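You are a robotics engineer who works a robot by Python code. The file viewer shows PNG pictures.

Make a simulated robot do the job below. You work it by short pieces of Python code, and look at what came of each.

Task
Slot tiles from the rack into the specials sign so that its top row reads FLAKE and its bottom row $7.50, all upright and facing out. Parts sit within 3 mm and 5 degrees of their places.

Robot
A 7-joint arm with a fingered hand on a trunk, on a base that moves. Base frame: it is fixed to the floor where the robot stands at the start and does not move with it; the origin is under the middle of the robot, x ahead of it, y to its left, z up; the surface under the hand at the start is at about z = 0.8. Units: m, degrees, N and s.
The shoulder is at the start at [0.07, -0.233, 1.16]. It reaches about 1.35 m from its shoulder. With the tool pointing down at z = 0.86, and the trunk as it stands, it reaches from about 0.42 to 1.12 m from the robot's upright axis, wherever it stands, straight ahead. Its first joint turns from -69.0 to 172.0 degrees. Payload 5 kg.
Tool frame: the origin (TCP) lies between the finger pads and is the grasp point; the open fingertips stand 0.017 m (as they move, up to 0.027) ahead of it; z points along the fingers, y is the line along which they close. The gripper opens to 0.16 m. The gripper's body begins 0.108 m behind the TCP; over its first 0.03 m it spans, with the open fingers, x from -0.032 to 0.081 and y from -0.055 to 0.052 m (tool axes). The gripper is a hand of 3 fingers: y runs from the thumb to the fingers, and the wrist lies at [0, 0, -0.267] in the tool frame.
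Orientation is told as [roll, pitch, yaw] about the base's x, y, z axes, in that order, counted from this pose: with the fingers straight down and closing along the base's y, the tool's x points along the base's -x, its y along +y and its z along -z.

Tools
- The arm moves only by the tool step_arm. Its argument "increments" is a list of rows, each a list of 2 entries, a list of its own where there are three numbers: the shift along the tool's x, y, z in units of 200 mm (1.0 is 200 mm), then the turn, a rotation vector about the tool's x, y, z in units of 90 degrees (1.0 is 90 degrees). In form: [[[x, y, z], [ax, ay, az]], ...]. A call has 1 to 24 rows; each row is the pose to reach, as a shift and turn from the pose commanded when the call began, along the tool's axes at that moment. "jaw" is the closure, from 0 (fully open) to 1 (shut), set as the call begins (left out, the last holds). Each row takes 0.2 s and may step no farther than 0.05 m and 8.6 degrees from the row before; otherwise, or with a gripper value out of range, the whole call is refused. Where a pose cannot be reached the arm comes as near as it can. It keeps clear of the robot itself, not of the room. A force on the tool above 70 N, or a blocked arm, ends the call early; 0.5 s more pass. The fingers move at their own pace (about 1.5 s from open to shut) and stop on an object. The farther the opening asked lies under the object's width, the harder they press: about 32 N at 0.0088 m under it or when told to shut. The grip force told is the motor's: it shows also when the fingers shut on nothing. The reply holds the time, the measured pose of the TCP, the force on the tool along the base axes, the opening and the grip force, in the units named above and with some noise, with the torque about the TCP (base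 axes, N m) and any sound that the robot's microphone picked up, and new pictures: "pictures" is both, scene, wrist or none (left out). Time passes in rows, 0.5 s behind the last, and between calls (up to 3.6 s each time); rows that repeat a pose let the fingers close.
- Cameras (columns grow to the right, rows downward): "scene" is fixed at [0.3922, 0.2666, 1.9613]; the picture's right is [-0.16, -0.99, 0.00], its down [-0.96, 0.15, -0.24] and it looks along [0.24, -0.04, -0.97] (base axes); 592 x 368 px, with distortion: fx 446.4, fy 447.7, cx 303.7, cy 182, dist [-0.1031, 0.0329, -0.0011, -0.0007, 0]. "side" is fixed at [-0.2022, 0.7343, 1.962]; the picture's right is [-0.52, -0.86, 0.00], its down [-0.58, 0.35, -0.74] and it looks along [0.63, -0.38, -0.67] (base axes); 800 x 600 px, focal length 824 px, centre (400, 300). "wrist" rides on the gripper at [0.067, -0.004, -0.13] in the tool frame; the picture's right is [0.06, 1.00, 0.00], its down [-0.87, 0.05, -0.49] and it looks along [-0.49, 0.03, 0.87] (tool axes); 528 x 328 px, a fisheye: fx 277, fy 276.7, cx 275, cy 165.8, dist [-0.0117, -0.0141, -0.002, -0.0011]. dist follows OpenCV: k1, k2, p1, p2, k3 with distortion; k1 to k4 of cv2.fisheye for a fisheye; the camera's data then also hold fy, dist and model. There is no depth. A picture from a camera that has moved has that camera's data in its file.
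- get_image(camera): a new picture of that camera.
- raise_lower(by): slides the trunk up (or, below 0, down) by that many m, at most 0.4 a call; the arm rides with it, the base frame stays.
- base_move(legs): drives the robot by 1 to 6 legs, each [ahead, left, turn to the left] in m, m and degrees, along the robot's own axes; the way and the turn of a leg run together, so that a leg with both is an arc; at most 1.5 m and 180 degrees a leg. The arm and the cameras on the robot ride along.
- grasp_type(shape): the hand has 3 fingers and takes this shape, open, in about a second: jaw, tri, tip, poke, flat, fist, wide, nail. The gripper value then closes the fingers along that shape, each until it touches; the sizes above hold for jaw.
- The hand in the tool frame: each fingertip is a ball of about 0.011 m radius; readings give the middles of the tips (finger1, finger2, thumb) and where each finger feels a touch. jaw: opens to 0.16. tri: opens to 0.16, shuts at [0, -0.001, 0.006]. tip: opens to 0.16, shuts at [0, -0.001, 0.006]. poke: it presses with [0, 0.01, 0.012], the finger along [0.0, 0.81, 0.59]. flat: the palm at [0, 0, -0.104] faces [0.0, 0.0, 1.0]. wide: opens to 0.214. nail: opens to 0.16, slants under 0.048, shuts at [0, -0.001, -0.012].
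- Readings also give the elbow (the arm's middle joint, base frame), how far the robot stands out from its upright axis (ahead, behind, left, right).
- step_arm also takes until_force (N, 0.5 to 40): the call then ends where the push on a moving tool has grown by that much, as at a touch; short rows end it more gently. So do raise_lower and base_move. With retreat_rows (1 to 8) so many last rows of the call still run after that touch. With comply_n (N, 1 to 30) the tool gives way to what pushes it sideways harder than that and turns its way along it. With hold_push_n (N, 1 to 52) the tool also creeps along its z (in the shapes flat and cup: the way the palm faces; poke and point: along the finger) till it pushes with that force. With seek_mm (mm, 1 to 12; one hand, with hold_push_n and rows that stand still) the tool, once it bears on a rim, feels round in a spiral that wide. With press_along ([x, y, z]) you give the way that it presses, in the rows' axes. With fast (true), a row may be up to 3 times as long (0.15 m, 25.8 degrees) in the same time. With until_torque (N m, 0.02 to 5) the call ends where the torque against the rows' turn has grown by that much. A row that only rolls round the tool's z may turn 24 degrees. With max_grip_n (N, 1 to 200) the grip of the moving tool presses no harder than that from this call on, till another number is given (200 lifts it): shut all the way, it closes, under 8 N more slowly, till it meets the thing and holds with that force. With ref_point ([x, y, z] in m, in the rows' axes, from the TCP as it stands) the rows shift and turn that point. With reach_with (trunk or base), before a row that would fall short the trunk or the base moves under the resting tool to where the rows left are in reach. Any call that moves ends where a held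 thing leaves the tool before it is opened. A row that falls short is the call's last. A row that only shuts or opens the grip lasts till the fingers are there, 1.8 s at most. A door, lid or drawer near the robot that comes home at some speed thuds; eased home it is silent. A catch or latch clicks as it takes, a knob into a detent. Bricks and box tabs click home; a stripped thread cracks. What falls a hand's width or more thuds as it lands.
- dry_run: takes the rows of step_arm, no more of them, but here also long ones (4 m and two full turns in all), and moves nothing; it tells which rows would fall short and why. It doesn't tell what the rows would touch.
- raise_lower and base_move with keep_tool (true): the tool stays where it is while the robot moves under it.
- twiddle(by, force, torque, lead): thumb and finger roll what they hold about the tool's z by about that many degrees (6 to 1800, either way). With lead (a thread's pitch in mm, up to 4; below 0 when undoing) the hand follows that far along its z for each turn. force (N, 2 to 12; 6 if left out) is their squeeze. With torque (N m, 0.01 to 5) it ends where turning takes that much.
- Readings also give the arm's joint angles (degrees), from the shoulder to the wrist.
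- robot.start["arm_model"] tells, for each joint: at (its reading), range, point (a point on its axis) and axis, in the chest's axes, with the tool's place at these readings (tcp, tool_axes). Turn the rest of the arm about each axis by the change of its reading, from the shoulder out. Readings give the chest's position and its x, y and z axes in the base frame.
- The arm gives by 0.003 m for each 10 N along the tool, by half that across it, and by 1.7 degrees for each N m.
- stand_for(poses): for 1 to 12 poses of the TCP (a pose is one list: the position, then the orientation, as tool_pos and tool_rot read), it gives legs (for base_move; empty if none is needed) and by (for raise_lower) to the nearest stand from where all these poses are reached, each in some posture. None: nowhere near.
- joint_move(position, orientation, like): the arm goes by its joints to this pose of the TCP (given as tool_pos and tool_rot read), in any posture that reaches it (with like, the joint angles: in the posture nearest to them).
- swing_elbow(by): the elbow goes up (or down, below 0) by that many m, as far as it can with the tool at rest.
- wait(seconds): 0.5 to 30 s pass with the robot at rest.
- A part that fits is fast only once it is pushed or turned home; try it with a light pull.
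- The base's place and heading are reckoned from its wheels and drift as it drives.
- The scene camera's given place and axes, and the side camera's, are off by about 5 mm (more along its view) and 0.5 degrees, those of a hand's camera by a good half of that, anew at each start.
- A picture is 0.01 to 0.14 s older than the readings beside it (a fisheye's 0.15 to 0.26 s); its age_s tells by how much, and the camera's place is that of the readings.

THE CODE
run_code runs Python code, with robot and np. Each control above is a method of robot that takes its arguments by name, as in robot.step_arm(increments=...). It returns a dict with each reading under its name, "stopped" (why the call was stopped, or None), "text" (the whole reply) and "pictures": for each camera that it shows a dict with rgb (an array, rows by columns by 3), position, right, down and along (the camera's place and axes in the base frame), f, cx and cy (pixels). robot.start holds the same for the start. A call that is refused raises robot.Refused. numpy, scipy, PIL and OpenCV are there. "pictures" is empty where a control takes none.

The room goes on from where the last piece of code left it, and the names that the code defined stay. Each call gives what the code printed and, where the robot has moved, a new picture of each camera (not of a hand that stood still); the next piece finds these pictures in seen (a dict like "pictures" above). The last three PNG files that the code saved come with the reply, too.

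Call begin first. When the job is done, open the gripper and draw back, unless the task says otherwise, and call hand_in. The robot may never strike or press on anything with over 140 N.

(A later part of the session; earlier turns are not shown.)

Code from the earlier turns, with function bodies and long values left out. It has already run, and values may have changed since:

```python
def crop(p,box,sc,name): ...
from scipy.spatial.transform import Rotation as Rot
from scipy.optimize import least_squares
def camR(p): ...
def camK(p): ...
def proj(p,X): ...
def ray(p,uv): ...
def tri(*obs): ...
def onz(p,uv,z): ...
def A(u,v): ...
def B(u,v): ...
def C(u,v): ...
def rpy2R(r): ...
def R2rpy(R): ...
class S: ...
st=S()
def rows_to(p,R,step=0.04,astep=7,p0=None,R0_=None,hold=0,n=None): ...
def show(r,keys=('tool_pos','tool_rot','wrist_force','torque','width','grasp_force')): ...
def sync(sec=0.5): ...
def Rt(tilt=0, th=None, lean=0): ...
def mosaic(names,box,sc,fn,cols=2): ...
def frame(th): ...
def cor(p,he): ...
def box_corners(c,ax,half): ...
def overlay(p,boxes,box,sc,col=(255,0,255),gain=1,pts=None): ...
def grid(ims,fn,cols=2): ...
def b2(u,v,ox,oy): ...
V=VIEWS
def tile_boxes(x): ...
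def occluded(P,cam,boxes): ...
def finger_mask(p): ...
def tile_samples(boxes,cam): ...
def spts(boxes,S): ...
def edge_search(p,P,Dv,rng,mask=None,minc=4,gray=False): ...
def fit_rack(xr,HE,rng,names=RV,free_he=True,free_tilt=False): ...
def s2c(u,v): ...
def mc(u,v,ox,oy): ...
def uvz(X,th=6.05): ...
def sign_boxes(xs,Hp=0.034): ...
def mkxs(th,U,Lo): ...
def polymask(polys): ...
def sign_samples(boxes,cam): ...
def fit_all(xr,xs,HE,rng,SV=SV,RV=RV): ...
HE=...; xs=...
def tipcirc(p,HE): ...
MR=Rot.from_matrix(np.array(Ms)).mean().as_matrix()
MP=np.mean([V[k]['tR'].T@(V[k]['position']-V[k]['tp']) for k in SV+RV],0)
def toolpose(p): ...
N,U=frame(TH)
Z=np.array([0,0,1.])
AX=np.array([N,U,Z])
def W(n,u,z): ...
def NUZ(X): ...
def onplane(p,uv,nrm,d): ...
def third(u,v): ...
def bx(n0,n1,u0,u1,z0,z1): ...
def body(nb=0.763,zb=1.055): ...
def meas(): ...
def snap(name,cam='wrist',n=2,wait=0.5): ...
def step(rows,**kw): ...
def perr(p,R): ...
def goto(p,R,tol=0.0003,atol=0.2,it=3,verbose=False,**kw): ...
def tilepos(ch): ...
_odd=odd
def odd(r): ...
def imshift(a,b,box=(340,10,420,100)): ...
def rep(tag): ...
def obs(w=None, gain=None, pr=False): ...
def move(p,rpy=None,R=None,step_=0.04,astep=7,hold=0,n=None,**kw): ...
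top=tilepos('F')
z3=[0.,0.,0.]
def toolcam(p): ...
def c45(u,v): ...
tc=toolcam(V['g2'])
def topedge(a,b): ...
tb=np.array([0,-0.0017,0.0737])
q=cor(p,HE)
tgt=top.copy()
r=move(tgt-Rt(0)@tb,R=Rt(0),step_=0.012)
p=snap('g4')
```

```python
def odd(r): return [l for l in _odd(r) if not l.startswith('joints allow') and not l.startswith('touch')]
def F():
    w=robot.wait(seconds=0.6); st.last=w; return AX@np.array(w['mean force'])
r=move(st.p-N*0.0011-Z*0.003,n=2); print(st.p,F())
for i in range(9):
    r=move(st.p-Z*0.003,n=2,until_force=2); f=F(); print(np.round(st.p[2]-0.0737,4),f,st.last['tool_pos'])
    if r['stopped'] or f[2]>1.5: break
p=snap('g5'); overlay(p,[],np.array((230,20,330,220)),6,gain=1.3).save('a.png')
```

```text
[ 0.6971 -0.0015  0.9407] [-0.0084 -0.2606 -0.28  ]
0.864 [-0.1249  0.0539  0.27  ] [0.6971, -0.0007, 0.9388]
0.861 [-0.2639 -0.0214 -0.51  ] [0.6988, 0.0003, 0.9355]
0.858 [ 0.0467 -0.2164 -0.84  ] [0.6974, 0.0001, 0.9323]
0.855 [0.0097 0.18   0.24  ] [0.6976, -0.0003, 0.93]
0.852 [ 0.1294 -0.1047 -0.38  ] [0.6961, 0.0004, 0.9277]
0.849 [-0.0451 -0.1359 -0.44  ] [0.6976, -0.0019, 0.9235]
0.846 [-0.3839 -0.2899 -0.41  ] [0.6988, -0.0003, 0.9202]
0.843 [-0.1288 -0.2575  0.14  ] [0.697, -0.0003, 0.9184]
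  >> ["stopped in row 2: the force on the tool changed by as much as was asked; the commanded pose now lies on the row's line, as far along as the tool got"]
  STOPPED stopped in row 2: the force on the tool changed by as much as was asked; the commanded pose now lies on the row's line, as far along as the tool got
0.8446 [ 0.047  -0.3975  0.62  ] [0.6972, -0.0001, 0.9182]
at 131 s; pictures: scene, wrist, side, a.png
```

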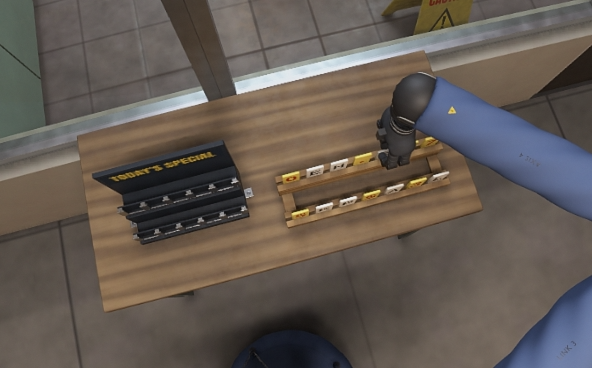

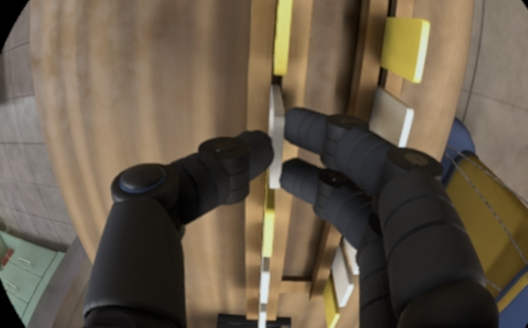

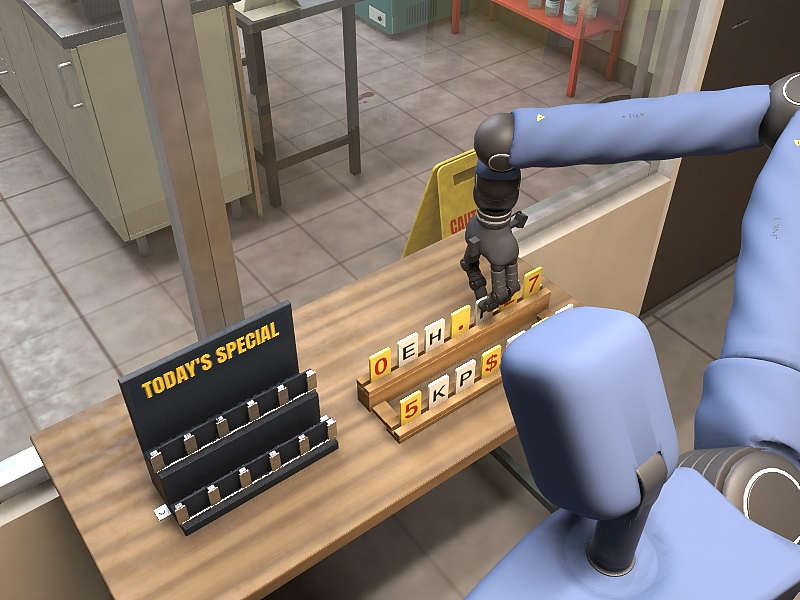

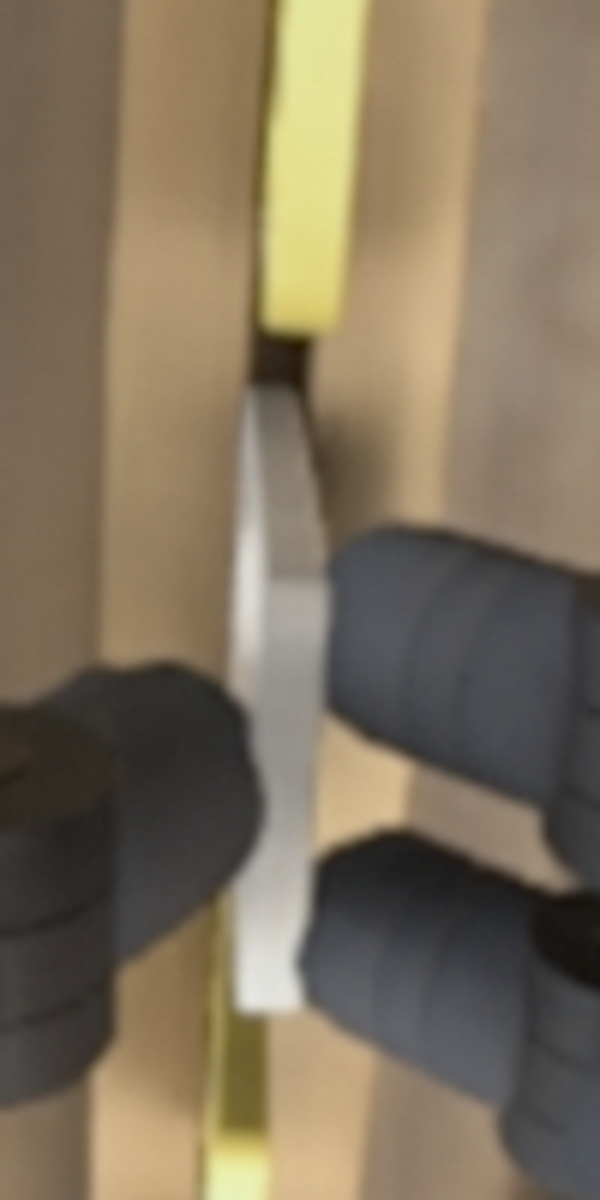

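```python
r=step([[z3,z3]]*3,jaw=0.82); show(r)
r=move(top+[0,0,-0.003],R=Rt(0),n=2); obs(pr=True)
r=move(top+[0,0,-0.011],R=Rt(0),n=2); obs(pr=True)
r=step([[z3,z3]]*5,jaw=1.0,max_grip_n=12); show(r)
names=[]
p=snap('h0'); names.append('h0'); print(st.last['mean force'],st.last.get('touch'))
for i in range(5):
    r=move(st.p+Z*(0.003 if i<3 else 0.008),n=2); f1=r['wrist_force']; p=snap('h%d'%(i+1)); names.append('h%d'%(i+1)); print(f1,st.last['mean force'],st.last['tool_pos'],st.last.get('touch'))
grid([overlay(V[k],[],np.array((245,60,310,230)),5,gain=1.3) for k in names],'a.png',6)
```

```text
tool_pos=[0.6972, -0.0001, 0.9179] | tool_rot=[-0.2, 0.0, 96.3] | wrist_force=[0.0, 0.5, 0.6] | torque=[-0.02, 0.03, -0.03] | width=0.0288 | grasp_force=0.1 
  dev cam [ 1.  -0.7 -0.1] read [ 0.8 -0.1  0.3] rot [ 0.05 -0.13  0.02]
  dev cam [-1.  -0.2  0.4] read [-0.2 -0.2 -0. ] rot [-0.01 -0.15 -0.04]
tool_pos=[0.6997, -0.0013, 0.9044] | tool_rot=[-0.1, 0.0, 96.3] | wrist_force=[-0.9, 0.0, 1.2] | torque=[0.02, 0.07, -0.03] | width=0.0036 | grasp_force=11.9 
[-0.46, -0.05, 0.29] [[0.0157, 0.0017, 0.0059], [-0.0151, 0.002, 0.0062], [0.0, -0.0036, 0.0039]]
[-0.4, 0.0, 0.2] [-0.5, 0.0, -0.64] [0.6994, -0.0021, 0.9072] [[0.0149, 0.0027, 0.0058], [-0.0148, 0.0015, 0.0064], [-0.0001, -0.0044, 0.0043]]
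[-0.7, 0.0, -0.6] [-0.64, -0.12, 0.0] [0.6994, -0.0022, 0.9099] [[0.014, 0.0019, 0.0064], [-0.015, 0.0022, 0.0063], [-0.0001, -0.0034, 0.0042]]
[-0.3, 0.5, 0.2] [-0.17, -0.34, 0.02] [0.6987, -0.0034, 0.9132] [[0.0151, 0.0014, 0.0059], [-0.0154, 0.0019, 0.0073], [0.0003, -0.0048, 0.0044]]
[0.4, -0.5, 0.3] [0.02, -0.41, -0.2] [0.6978, -0.0019, 0.9211] [[0.0149, 0.0018, 0.0066], [-0.0153, 0.0017, 0.0063], [0.0003, -0.0037, 0.0045]]
[-0.9, 0.0, -0.2] [-0.15, -0.17, -0.1] [0.6979, -0.002, 0.9285] [[0.015, 0.0023, 0.0053], [-0.0149, 0.002, 0.006], [0.0004, -0.0038, 0.0038]]
at 144 s; pictures: scene, wrist, side, a.png
```

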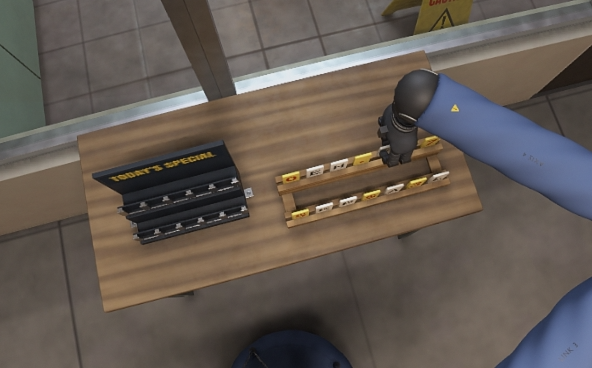

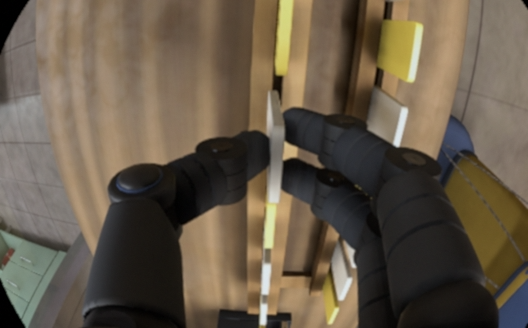

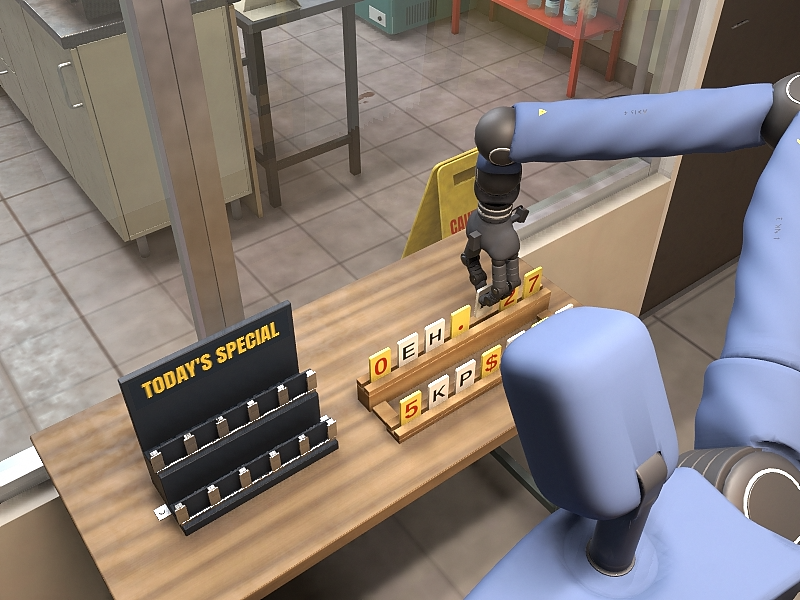

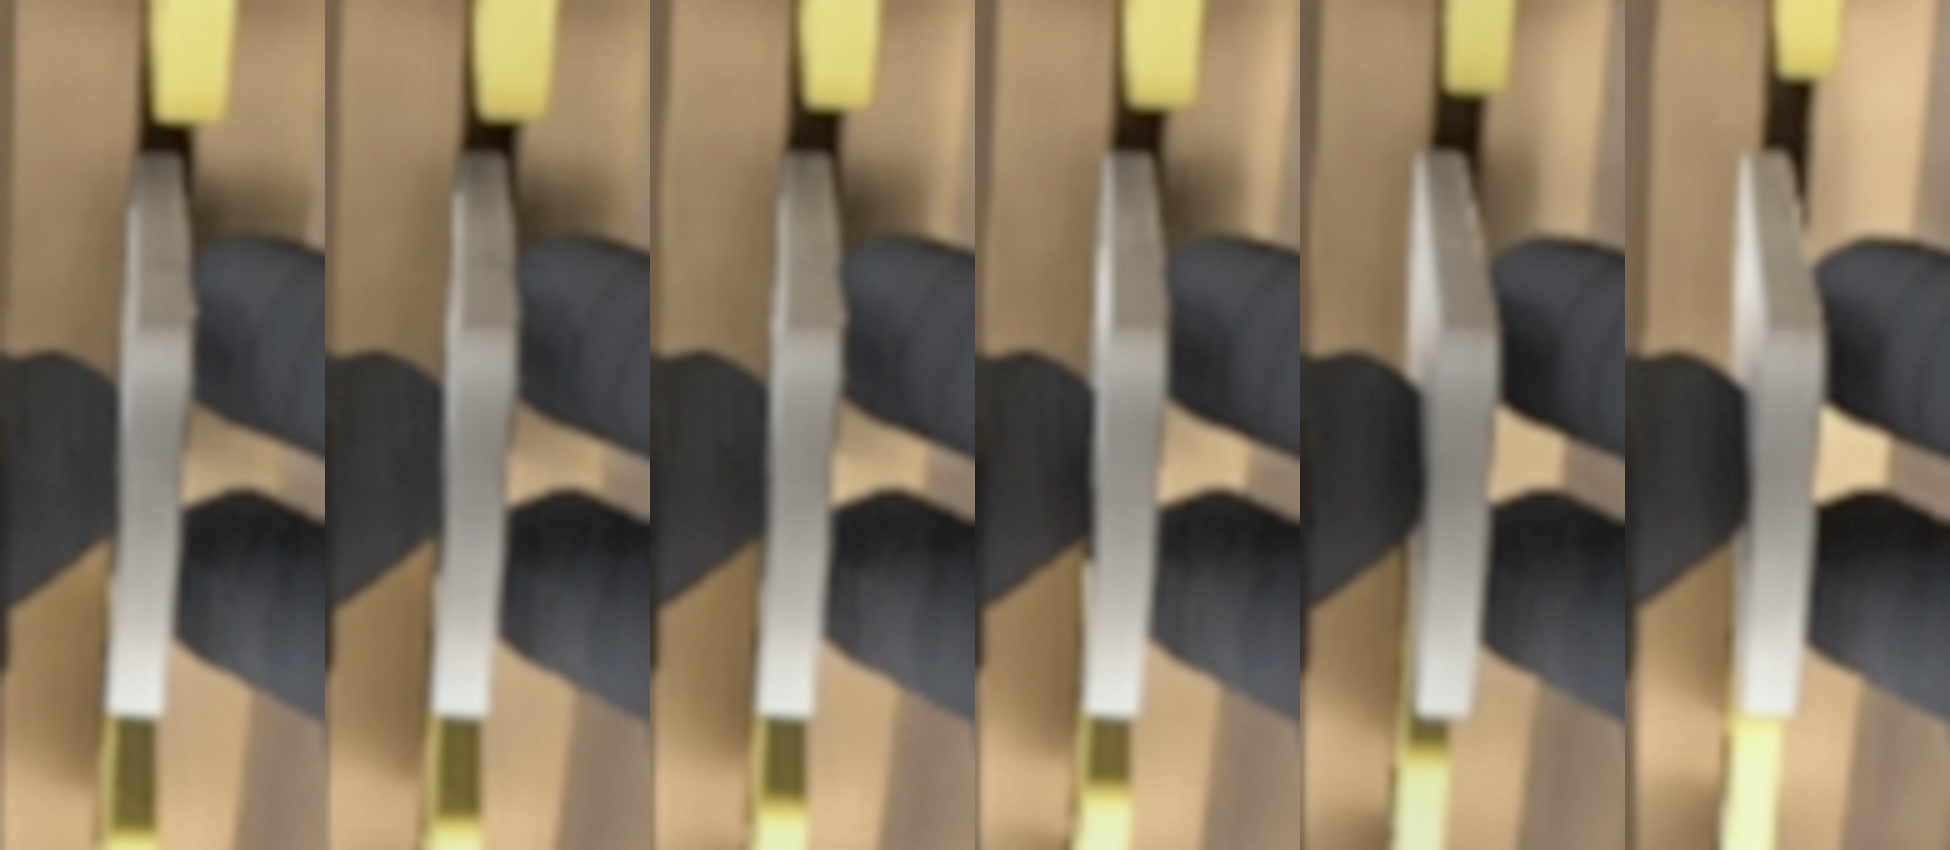

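```python
r=move(st.p+Z*0.08,step_=0.015); p=snap('h6'); obs(st.last,pr=True)
crop(dict(rgb=np.clip(255*(p['rgb']/255.)**(1/1.6),0,255).astype(np.uint8)),(60,60,480,328),4,'a.png')
crop(p,(245,70,310,220),8,'b.png')
```

```text
dev cam [ 0.  -0.5 -1.1] read [-0.6 -0.6 -1. ] rot [ 0.02 -0.08  0.  ]
at 146 s; pictures: scene, wrist, side, a.png, b.png
```

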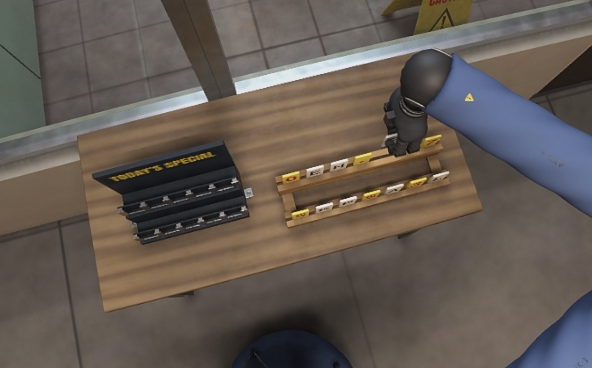

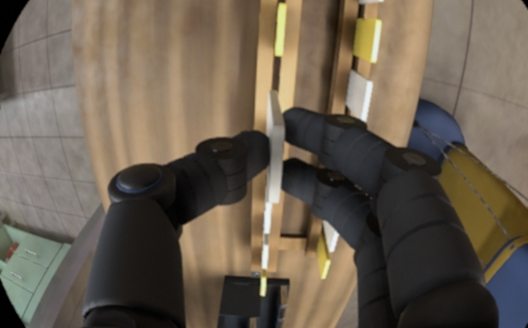

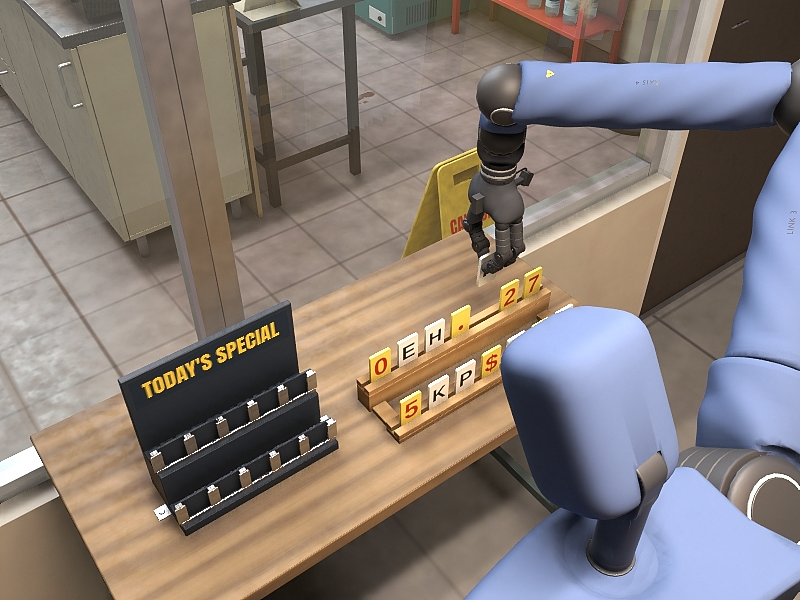

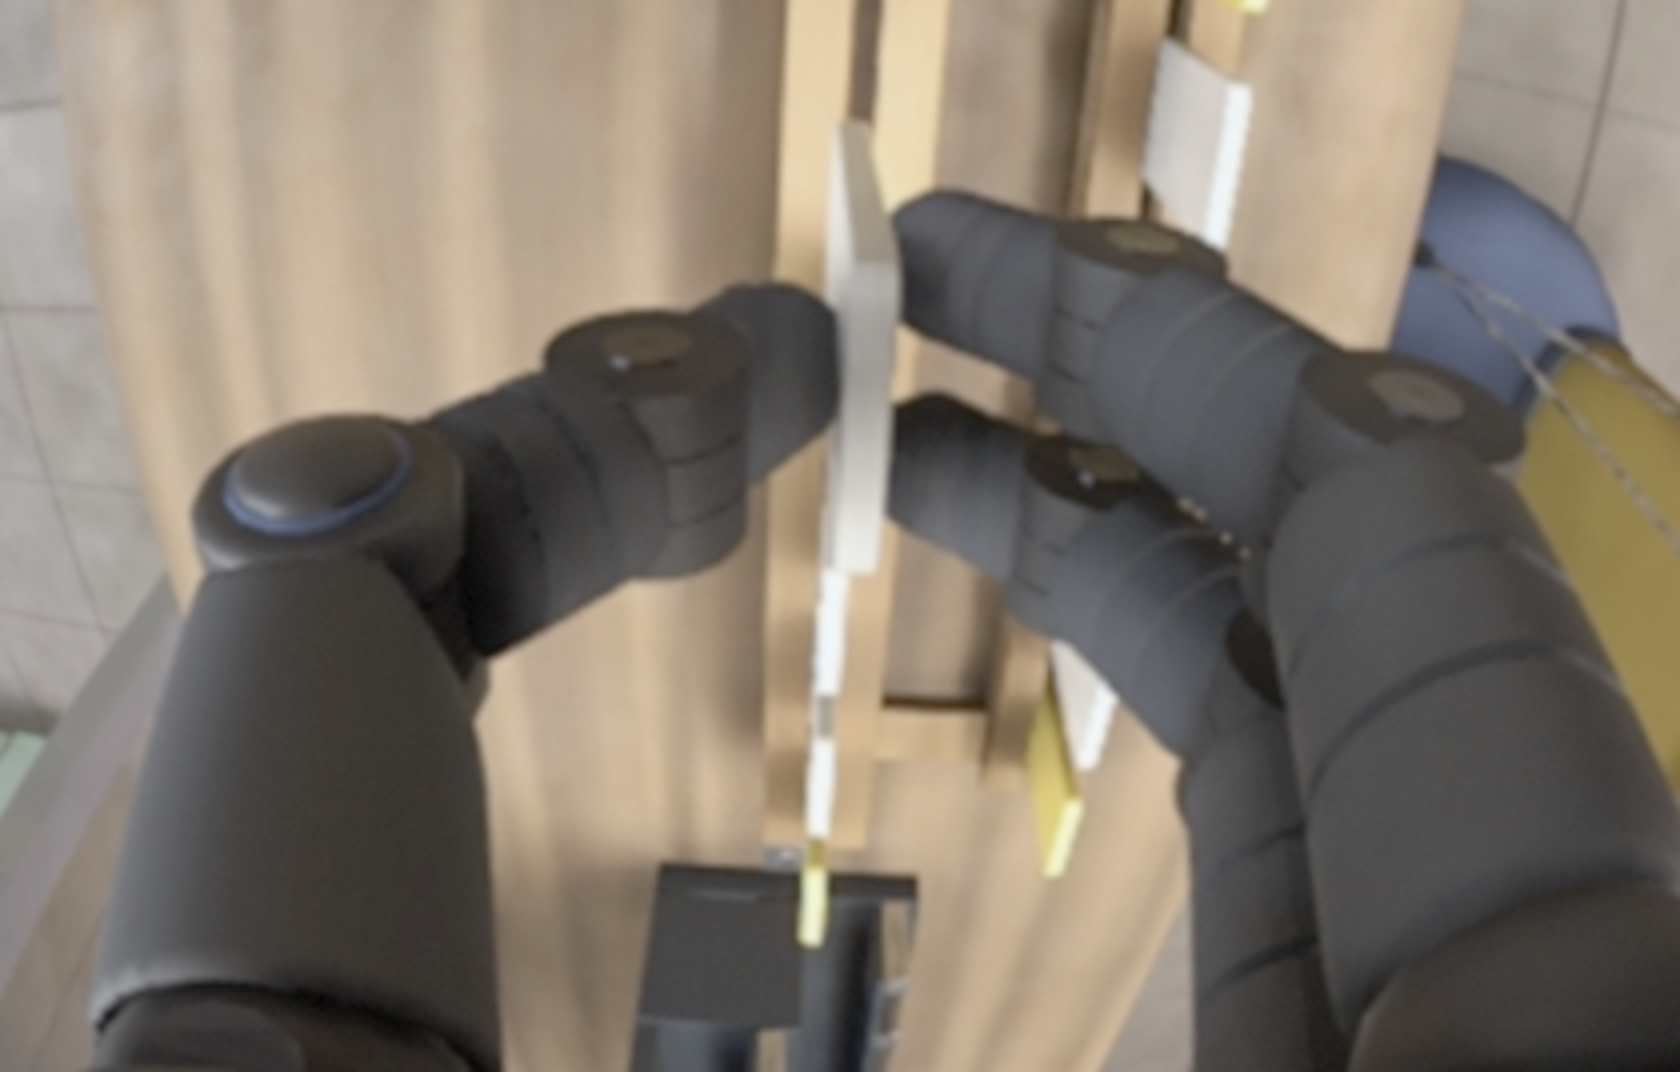

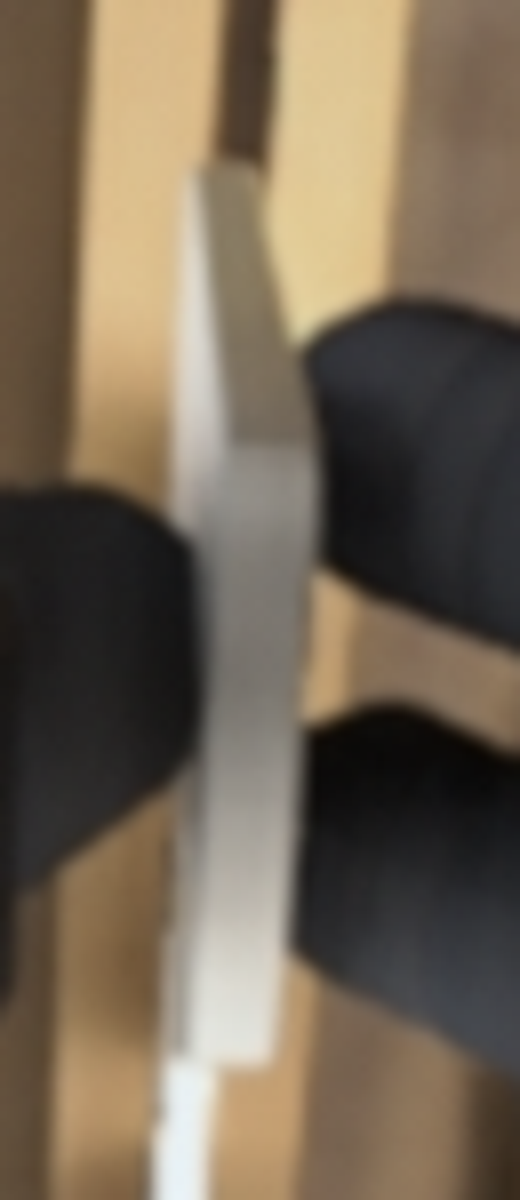

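```python
def a4(u,v): return (60+u/4-.5,60+v/4-.5)
def onx(uv,x):
    r_=ray(tc,uv);o=tc['position']; return o+r_*(x-o[0])/r_[0]
for x in(0.012,0.014):
    print('thumb PIP',[onx(a4(*q),x) for q in[(193,515),(330,414),(460,470),(330,562)]])
    print('thumb DIP',[onx(a4(*q),x) for q in[(545,358),(650,310),(748,345),(650,398)]])
for x in(0.026,0.028):
    print('fing PIP',[onx(a4(*q),x) for q in[(1302,375),(1380,352),(1525,435),(1440,460)]])
HT=0.0705; WT=0.0423; TT=0.006
def held_box(h):
    # h: top centre x,y,z ; rot about x,y,z (deg), tool frame ; box axes: thickness(y), width(x), up(-z)
    R=Rot.from_rotvec(h[3:6],degrees=True).as_matrix(); ax=np.array([R[:,1],R[:,0],-R[:,2]])
    return (h[:3]-ax[2]*HT/2,ax,np.array([TT/2,WT/2,HT/2]))
def held_bottom(h):
    c,ax,hh=held_box(h); return c-ax[2]*HT/2
def b8(u,v): return (245+u/8-.5,70+v/8-.5)
def held_from_pts(near,far,bot):
    # pixel middles of: top face near end, top face far end, foot's near end
    def res(h):
        c,ax,hh=held_box(h); P=[h[:3]+ax[1]*WT/2,h[:3]-ax[1]*WT/2,h[:3]+ax[1]*WT/2-ax[2]*HT]
        return np.r_[(proj(tc,P)-np.array([near,far,bot])).ravel(),h[4]*0.3]
    return least_squares(res,[0,0,-0.01,0,0,0],x_scale=[1e-3]*3+[1]*3).x
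h=held_from_pts(b8(273,446),b8(231,1063),b8(229,163)); print(h,held_bottom(h))
def held_samples():
    S=[]
    for t in np.linspace(-.8,.8,7): S+= [(0,1,t,1,1)]
    for t in (.55,.7,.85,-.6,-.75): S+= [(0,-1,t,1,1)]
    for t in np.linspace(-.85,.7,8): S+=[(0,1,1,t,2),(0,-1,1,t,2)]
    for t in(-.3,0,.3): S+=[(0,t,1,1,0),(0,t,-1,1,0),(0,t,1,-1,0)]
    return np.array(S,float)
def fit_held(p,h0,rngs=(2,1.5,1.2)):
    q=dict(tc); q['rgb']=p['rgb']; S=held_samples(); h=np.array(h0,float)
    for rng in rngs:
        P,Dv=spts([held_box(h)],S); m,nr,ok,b=edge_search(q,P,Dv,rng,minc=3)
        def res(z): return np.r_[((proj(q,spts([held_box(z)],S)[0])-m)*nr).sum(1)[ok],z[4]*0.5]
        sol=least_squares(res,h,x_scale=[1e-3]*3+[1]*3,loss='soft_l1',f_scale=0.3); h=sol.x
    return h,(int(ok.sum()),round(float(np.median(np.abs(sol.fun))),2))
h,e=fit_held(V['h6'],h); print(h,held_bottom(h),e)
q=dict(tc); q['rgb']=V['h6']['rgb']; overlay(q,[held_box(h)],np.array((245,70,310,220)),8).save('a.png')
```

```text
thumb PIP [array([ 0.012 , -0.062 , -0.0544]), array([ 0.012 , -0.0558, -0.0349]), array([ 0.012 , -0.0384, -0.0437]), array([ 0.012 , -0.0453, -0.059 ])]
thumb DIP [array([ 0.012 , -0.0361, -0.0202]), array([ 0.012 , -0.0267, -0.0061]), array([ 0.012 , -0.0142, -0.0145]), array([ 0.012, -0.023, -0.028])]
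thumb PIP [array([ 0.014 , -0.0598, -0.0571]), array([ 0.014 , -0.0539, -0.0383]), array([ 0.014 , -0.0371, -0.0468]), array([ 0.014 , -0.0438, -0.0615])]
thumb DIP [array([ 0.014 , -0.0349, -0.0241]), array([ 0.014 , -0.0259, -0.0106]), array([ 0.014 , -0.0138, -0.0187]), array([ 0.014 , -0.0223, -0.0317])]
fing PIP [array([ 0.026 ,  0.0368, -0.0429]), array([ 0.026 ,  0.0481, -0.0362]), array([ 0.026 ,  0.0569, -0.0516]), array([ 0.026 ,  0.0445, -0.0569])]
fing PIP [array([ 0.028 ,  0.0347, -0.0471]), array([ 0.028 ,  0.0453, -0.0408]), array([ 0.028 ,  0.0537, -0.0554]), array([ 0.028 ,  0.042 , -0.0604])]
[-0.0002 -0.0003 -0.0106  2.1299 -0.7731 -0.2713] [-0.0011 -0.0029  0.0599]
[ 0.     -0.0002 -0.011   1.7914 -0.6518 -0.114 ] [-0.0008 -0.0024  0.0595] (28, 0.08)
at 146 s; pictures: a.png
```

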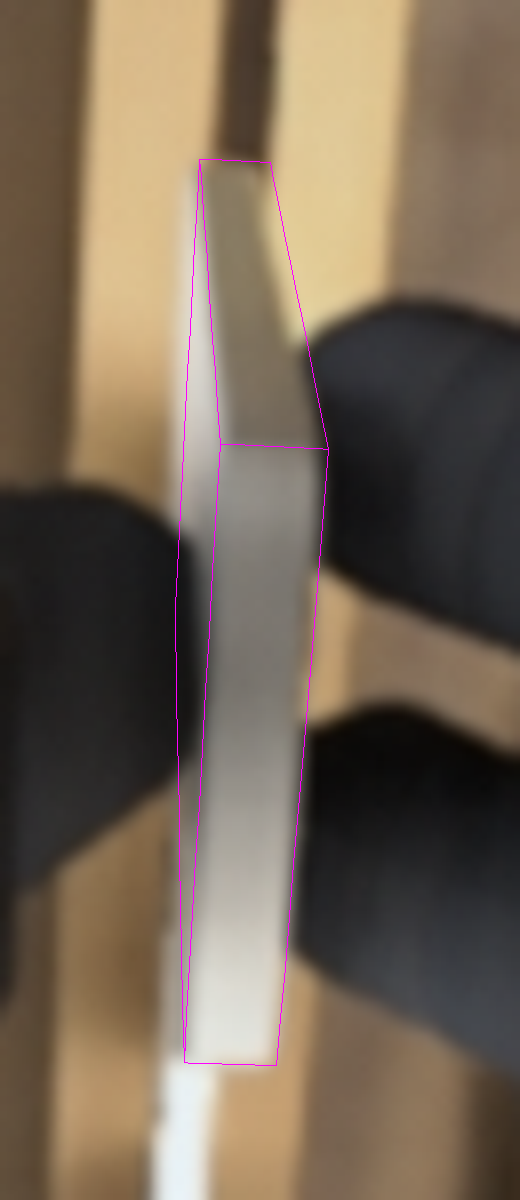

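```python
TT=0.005; WT=0.042
h,e=fit_held(V['h6'],h); print(h,held_bottom(h),e)
def pocket(row,i):
    k=2 if row==0 else 5
    return W(xs[k],xs[k+1]+(2-i)*xs[1],xs[k+2])
def Rins(h,tilt):
    # hand pose that leans by tilt, with the tile's width along the row and level
    R=Rt(tilt)
    Rh=Rot.from_rotvec([0,h[4],h[5]],degrees=True).as_matrix()
    return R@Rh.T
def at(h,R,P): return P-R@held_bottom(h)
TILT=8
P=pocket(0,0); R=Rins(h,TILT)
rows=rows_to(at(h,R,P+Z*0.02),R,n=20); print(robot.dry_run(increments=rows)['text'])
move(W(0.66,-0.03,1.05),R=Rt(0),step_=0.02); obs(pr=True)
r=move(W(0.66,0.30,1.05),R=R,step_=0.025); obs(pr=True); print(r['joint angles'],r['elbow'])
r=move(W(0.66,NUZ(P)[1],1.05),R=R,step_=0.025); obs(pr=True); print(r['joint angles'],r['elbow'])
r=move(at(h,R,P+Z*0.04),R=R,step_=0.01,until_force=3); obs(pr=True)
r=move(at(h,R,P+Z*0.02),R=R,step_=0.01,until_force=3); p=snap('i0'); obs(st.last,pr=True); print(st.last['text'])
h,e=fit_held(p,h); print(h,held_bottom(h),e)
def world_box(b,p): return (p['tp']+p['tR']@b[0],b[1]@p['tR'].T,b[2])
overlay(cor(p,HE),sign_boxes(xs)[:12]+[world_box(held_box(h),p)],np.array((100,0,380,240)),5,gain=1.6).save('a.png')
```

```text
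[ 0.0006  0.     -0.0121  2.6958 -0.6413 -0.8389] [-0.0002 -0.0033  0.0583] (29, 0.23)
every row is in reach
fingertips at the last pose, as now bent (base frame): [[0.629, 0.613, 1.007], [0.626, 0.643, 1.006], [0.65, 0.63, 1.012]]
  dev cam [-0.4  0.9 -0.5] read [-1.1 -1.  -1. ] rot [ 0.1  -0.13  0.02]
  dev cam [-0.8  2.8  1. ] read [-1.5  0.5  0.4] rot [ 0.01  0.31 -0.05]
[133.6, 21.3, -112.7, 118.1, -66.7, 25.2, 0.4] [0.4488, -0.029, 1.5177]
  dev cam [ 0.5 -1.4 -0.8] read [-0.3 -2.5 -2.1] rot [ 0.15 -0.07 -0.12]
[130.9, -2.7, -105.8, 101.5, -65.8, 28.5, 10.9] [0.4785, 0.204, 1.5186]
  dev cam [ 0.2 -0.2 -0.7] read [-1.8  0.  -2. ] rot [ 0.12 -0.1  -0.11]
  dev cam [ 1.3 -2.2  0.7] read [-0.6 -1.2  1. ] rot [ 0.12 -0.12 -0.12]
time_s: 160.5
tool_pos: [0.6374, 0.6285, 1.0156]
tool_rot: [-8.1, 0.4, 95.2]
wrist_force: [-0.1, -0.5, -0.6]
mean force: [-0.14, -0.11, -0.36]
torque: [0.01, -0.06, 0.04]
width: 0.0028
grasp_force: 12.1
shape: jaw
fingertips: [[0.0147, 0.0091, 0.0062], [-0.015, 0.0093, 0.0059], [0.0002, -0.0128, 0.0036]]
touch: [[0.0146, 0.0019, 0.0063], [-0.0151, 0.0022, 0.0055], [0.0001, -0.0042, 0.0049]]
joint angles: [127.7, -4.0, -108.9, 97.1, -65.1, 26.6, 7.3]
elbow: [0.4957, 0.2151, 1.4961]
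trunk travel left (down, up): [-0.55, 0.39]
robot x, y, heading: [-0.0234, 0.3715, 0.3]
stands out: [0.727, 0.28, 0.3, 0.307]
chest position: [-0.02, 0.3723, 1.1623]
chest axes: [[1.0, 0.0077, -0.0021], [-0.0077, 1.0, 0.0003], [0.0021, -0.0003, 1.0]]
[-0.0007 -0.0002 -0.0091  1.3167 -0.4788 -1.8778] [-0.0013 -0.0018  0.0614] (23, 0.13)
at 160 s; pictures: scene, wrist, side, a.png
```

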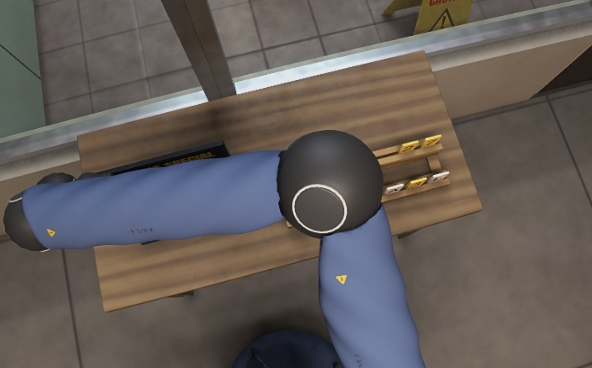

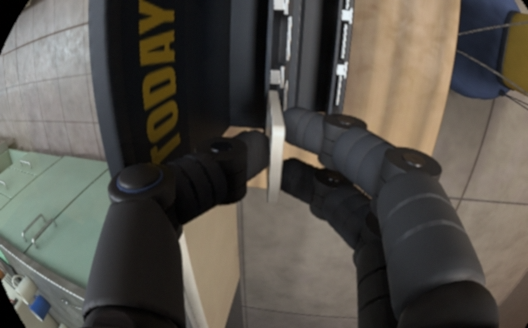

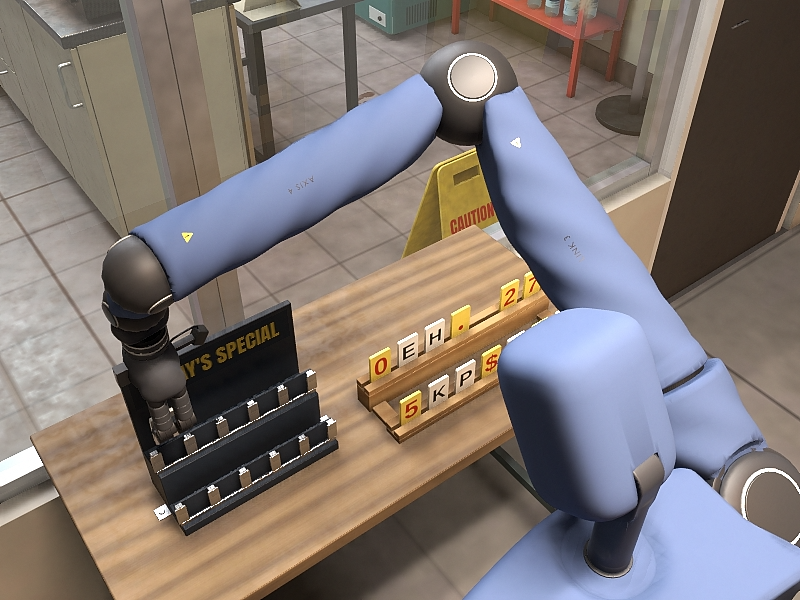

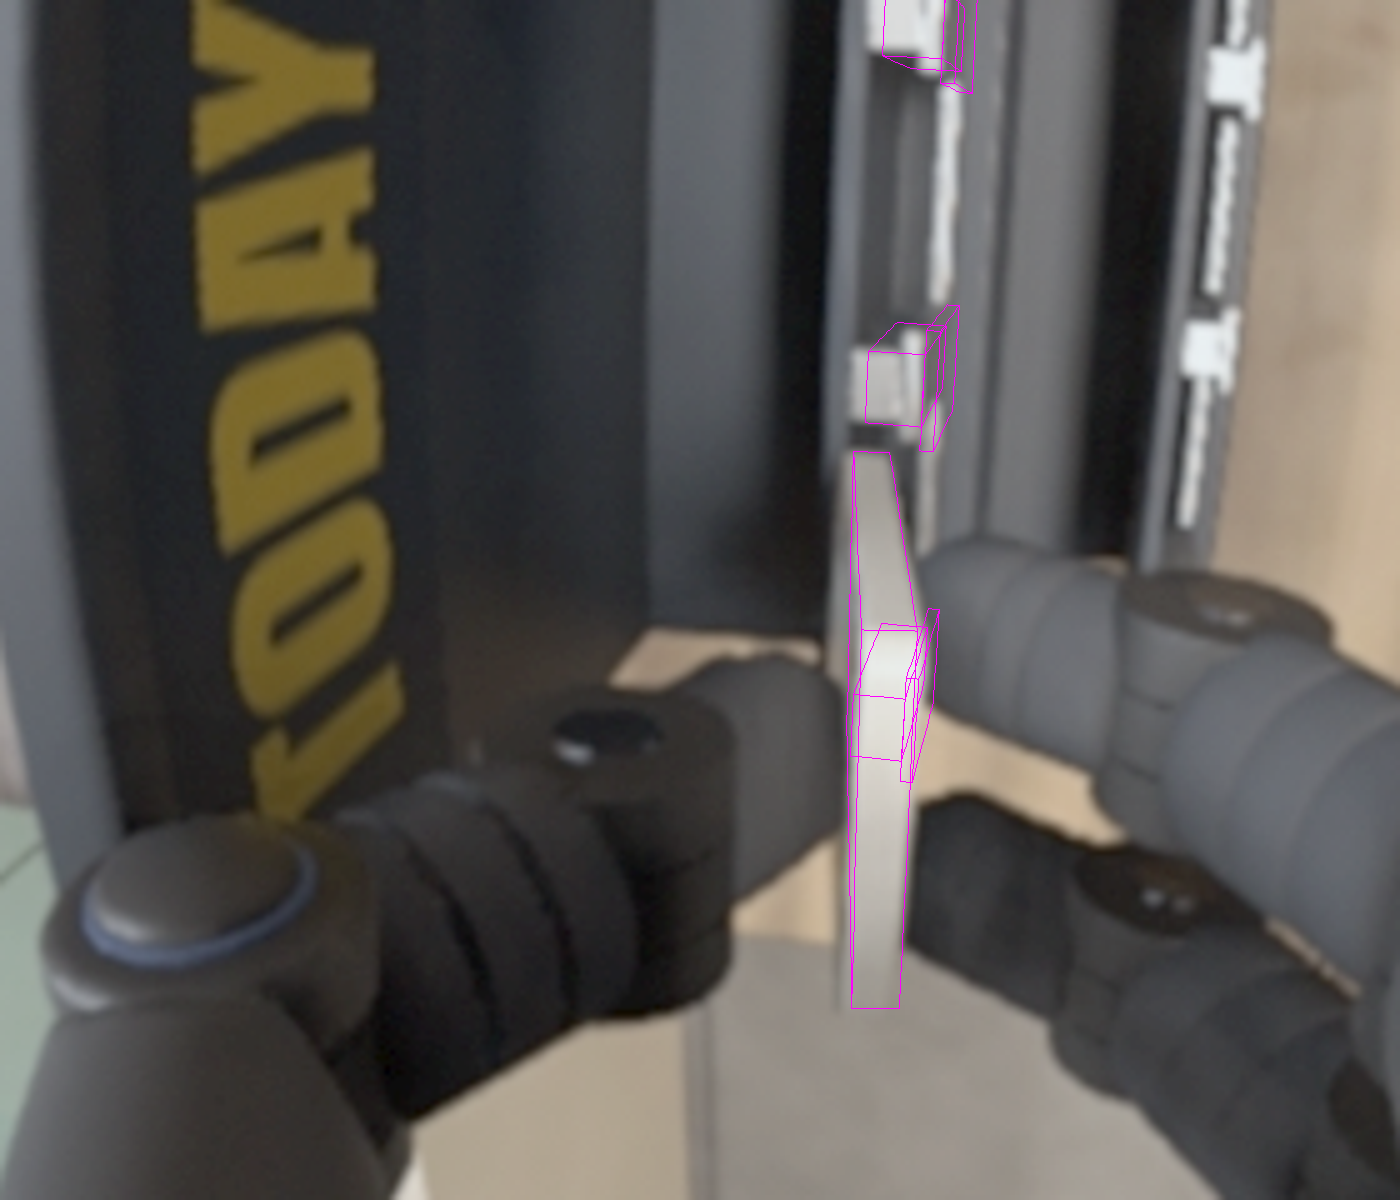

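```python
def fit_held(p,h0,rngs=(2,1.5,1.2),prior=None):
    q=dict(tc); q['rgb']=p['rgb']; S=held_samples(); h=np.array(h0,float); pr=h.copy() if prior is None else prior
    for rng in rngs:
        P,Dv=spts([held_box(h)],S); m,nr,ok,b=edge_search(q,P,Dv,rng,minc=3)
        def res(z): return np.r_[((proj(q,spts([held_box(z)],S)[0])-m)*nr).sum(1)[ok],z[4]/0.4,z[5]/0.4,(z[3]-2.6)/1.5*0.5]
        sol=least_squares(res,h,x_scale=[1e-3]*3+[1]*3,loss='soft_l1',f_scale=0.5); h=sol.x
    return h,(int(ok.sum()),round(float(np.median(np.abs(sol.fun))),2))
FM_held=polymask([[(75,328),(102,175),(195,133),(245,122),(262,122),(264,86),(284,86),(288,103),(365,110),(445,155),(490,328),(345,328),(345,255),(285,210),(262,210),(240,210),(185,235),(190,328)]])
PLACED=[]
def placed_boxes(): return [(pocket(r,i)+Z*(-0.045+HT/2),AX,np.array([0.0035,0.022,HT/2+0.002])) for r,i in PLACED]
def shiftcam(q,d):
    q=dict(q); R=Rot.from_rotvec(AX.T@d[3:6],degrees=True).as_matrix()
    q['position']=q['position']+AX.T@d[:3]
    for k in('right','down','along'): q[k]=R@q[k]
    return q
def cam_at(p,pos,R):
    q=dict(p); q['position']=pos+R@MP; q['right'],q['down'],q['along']=(R@MR).T; return cor(q,HE)
def fit_cam(p,pos,R,mask=FM_held,rngs=(3,2,1.5)):
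    q0=cam_at(p,pos,R); d=np.zeros(6); bxs=sign_boxes(xs)
    for rng in rngs:
        q=shiftcam(q0,d); S=sign_samples(bxs,q['position']); P,Dv=spts(bxs,S)
        m,nr,ok,b=edge_search(q,P,Dv,rng,mask,minc=6); ok&=(np.linalg.norm(P-q['position'],axis=1)<0.36)
        if PLACED: ok&=~occluded(P,q['position'],placed_boxes())
        def res(z): return np.r_[((proj(shiftcam(q0,z),P[ok])-m[ok])*nr[ok]).sum(1),z[:3]/0.0012*0.5,z[3:]/0.15*0.5]
        sol=least_squares(res,d,x_scale=[1e-3]*3+[1]*3,loss='soft_l1',f_scale=0.5); d=sol.x
    q=shiftcam(q0,d); Rd=Rot.from_rotvec(AX.T@d[3:6],degrees=True).as_matrix()
    q['tR']=Rd@R; q['tp']=q['position']+Rd@(pos-q0['position'])
    return q,d,(int(ok.sum()),round(float(np.median(np.abs(sol.fun))),2))
def look(name,P,h,fn='a.png',draw=True):
    p=snap(name); obs(st.last)
    h,e=fit_held(p,h); q,d,e2=fit_cam(p,st.p,st.R)
    off=AX@(q['tp']+q['tR']@held_bottom(h)-P)
    b=world_box(held_box(h),q); w=AX@b[1][1]
    print(name,'foot off mm',np.round(off*1000,2),'yaw/roll',np.round(np.degrees([w[0],w[2]]),2),'h',np.round(h[:3]*1000,1),np.round(h[3:],2),e,'cam',np.round(d[:3]*1000,1),e2,'F',AX@np.array(st.last['mean force']))
    if draw:
        box=np.array((245,40,315,140))
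        grid([overlay(q,[],box,10,gain=1.4),overlay(q,[(c+Z*(hh[2]),ax,hh*[1,1,1e-3]) for c,ax,hh in sign_boxes(xs)]+[b],box,10,gain=1.4)],fn)
    return off,h
h,e=fit_held(V['h6'],np.array([0,-0.0002,-0.011,2.5,0,0])); print(h,e)
off,h=look('i0',P,h)
R=Rins(h,TILT)
move(at(h,R,P+Z*0.006),R=R,step_=0.005,until_force=2)
off,h=look('i1',P,h,'b.png')
```

```text
[ 0.0004  0.     -0.0119  3.1848 -0.3991 -0.1787] (28, 0.29)
i0 foot off mm [-0.81 -0.49 16.8 ] yaw/roll [-0.95  0.18] h [-0.7 -0.4 -9.3] [ 1.88 -0.32  0.04] (21, 0.18) cam [-0.8 -0.5 -0.6] (18, 0.16) F [-0.4415 -0.1729 -0.22  ]
i1 foot off mm [-1.7  -3.33 17.99] yaw/roll [ 0.78 -1.29] h [  3.9  -0.8 -21.9] [ 2.31 -1.73 -0.29] (30, 0.24) cam [-0.7 -0.4 -0.6] (16, 0.17) F [0.286  0.0391 0.3   ]
at 163 s; pictures: scene, wrist, side, a.png, b.png
```

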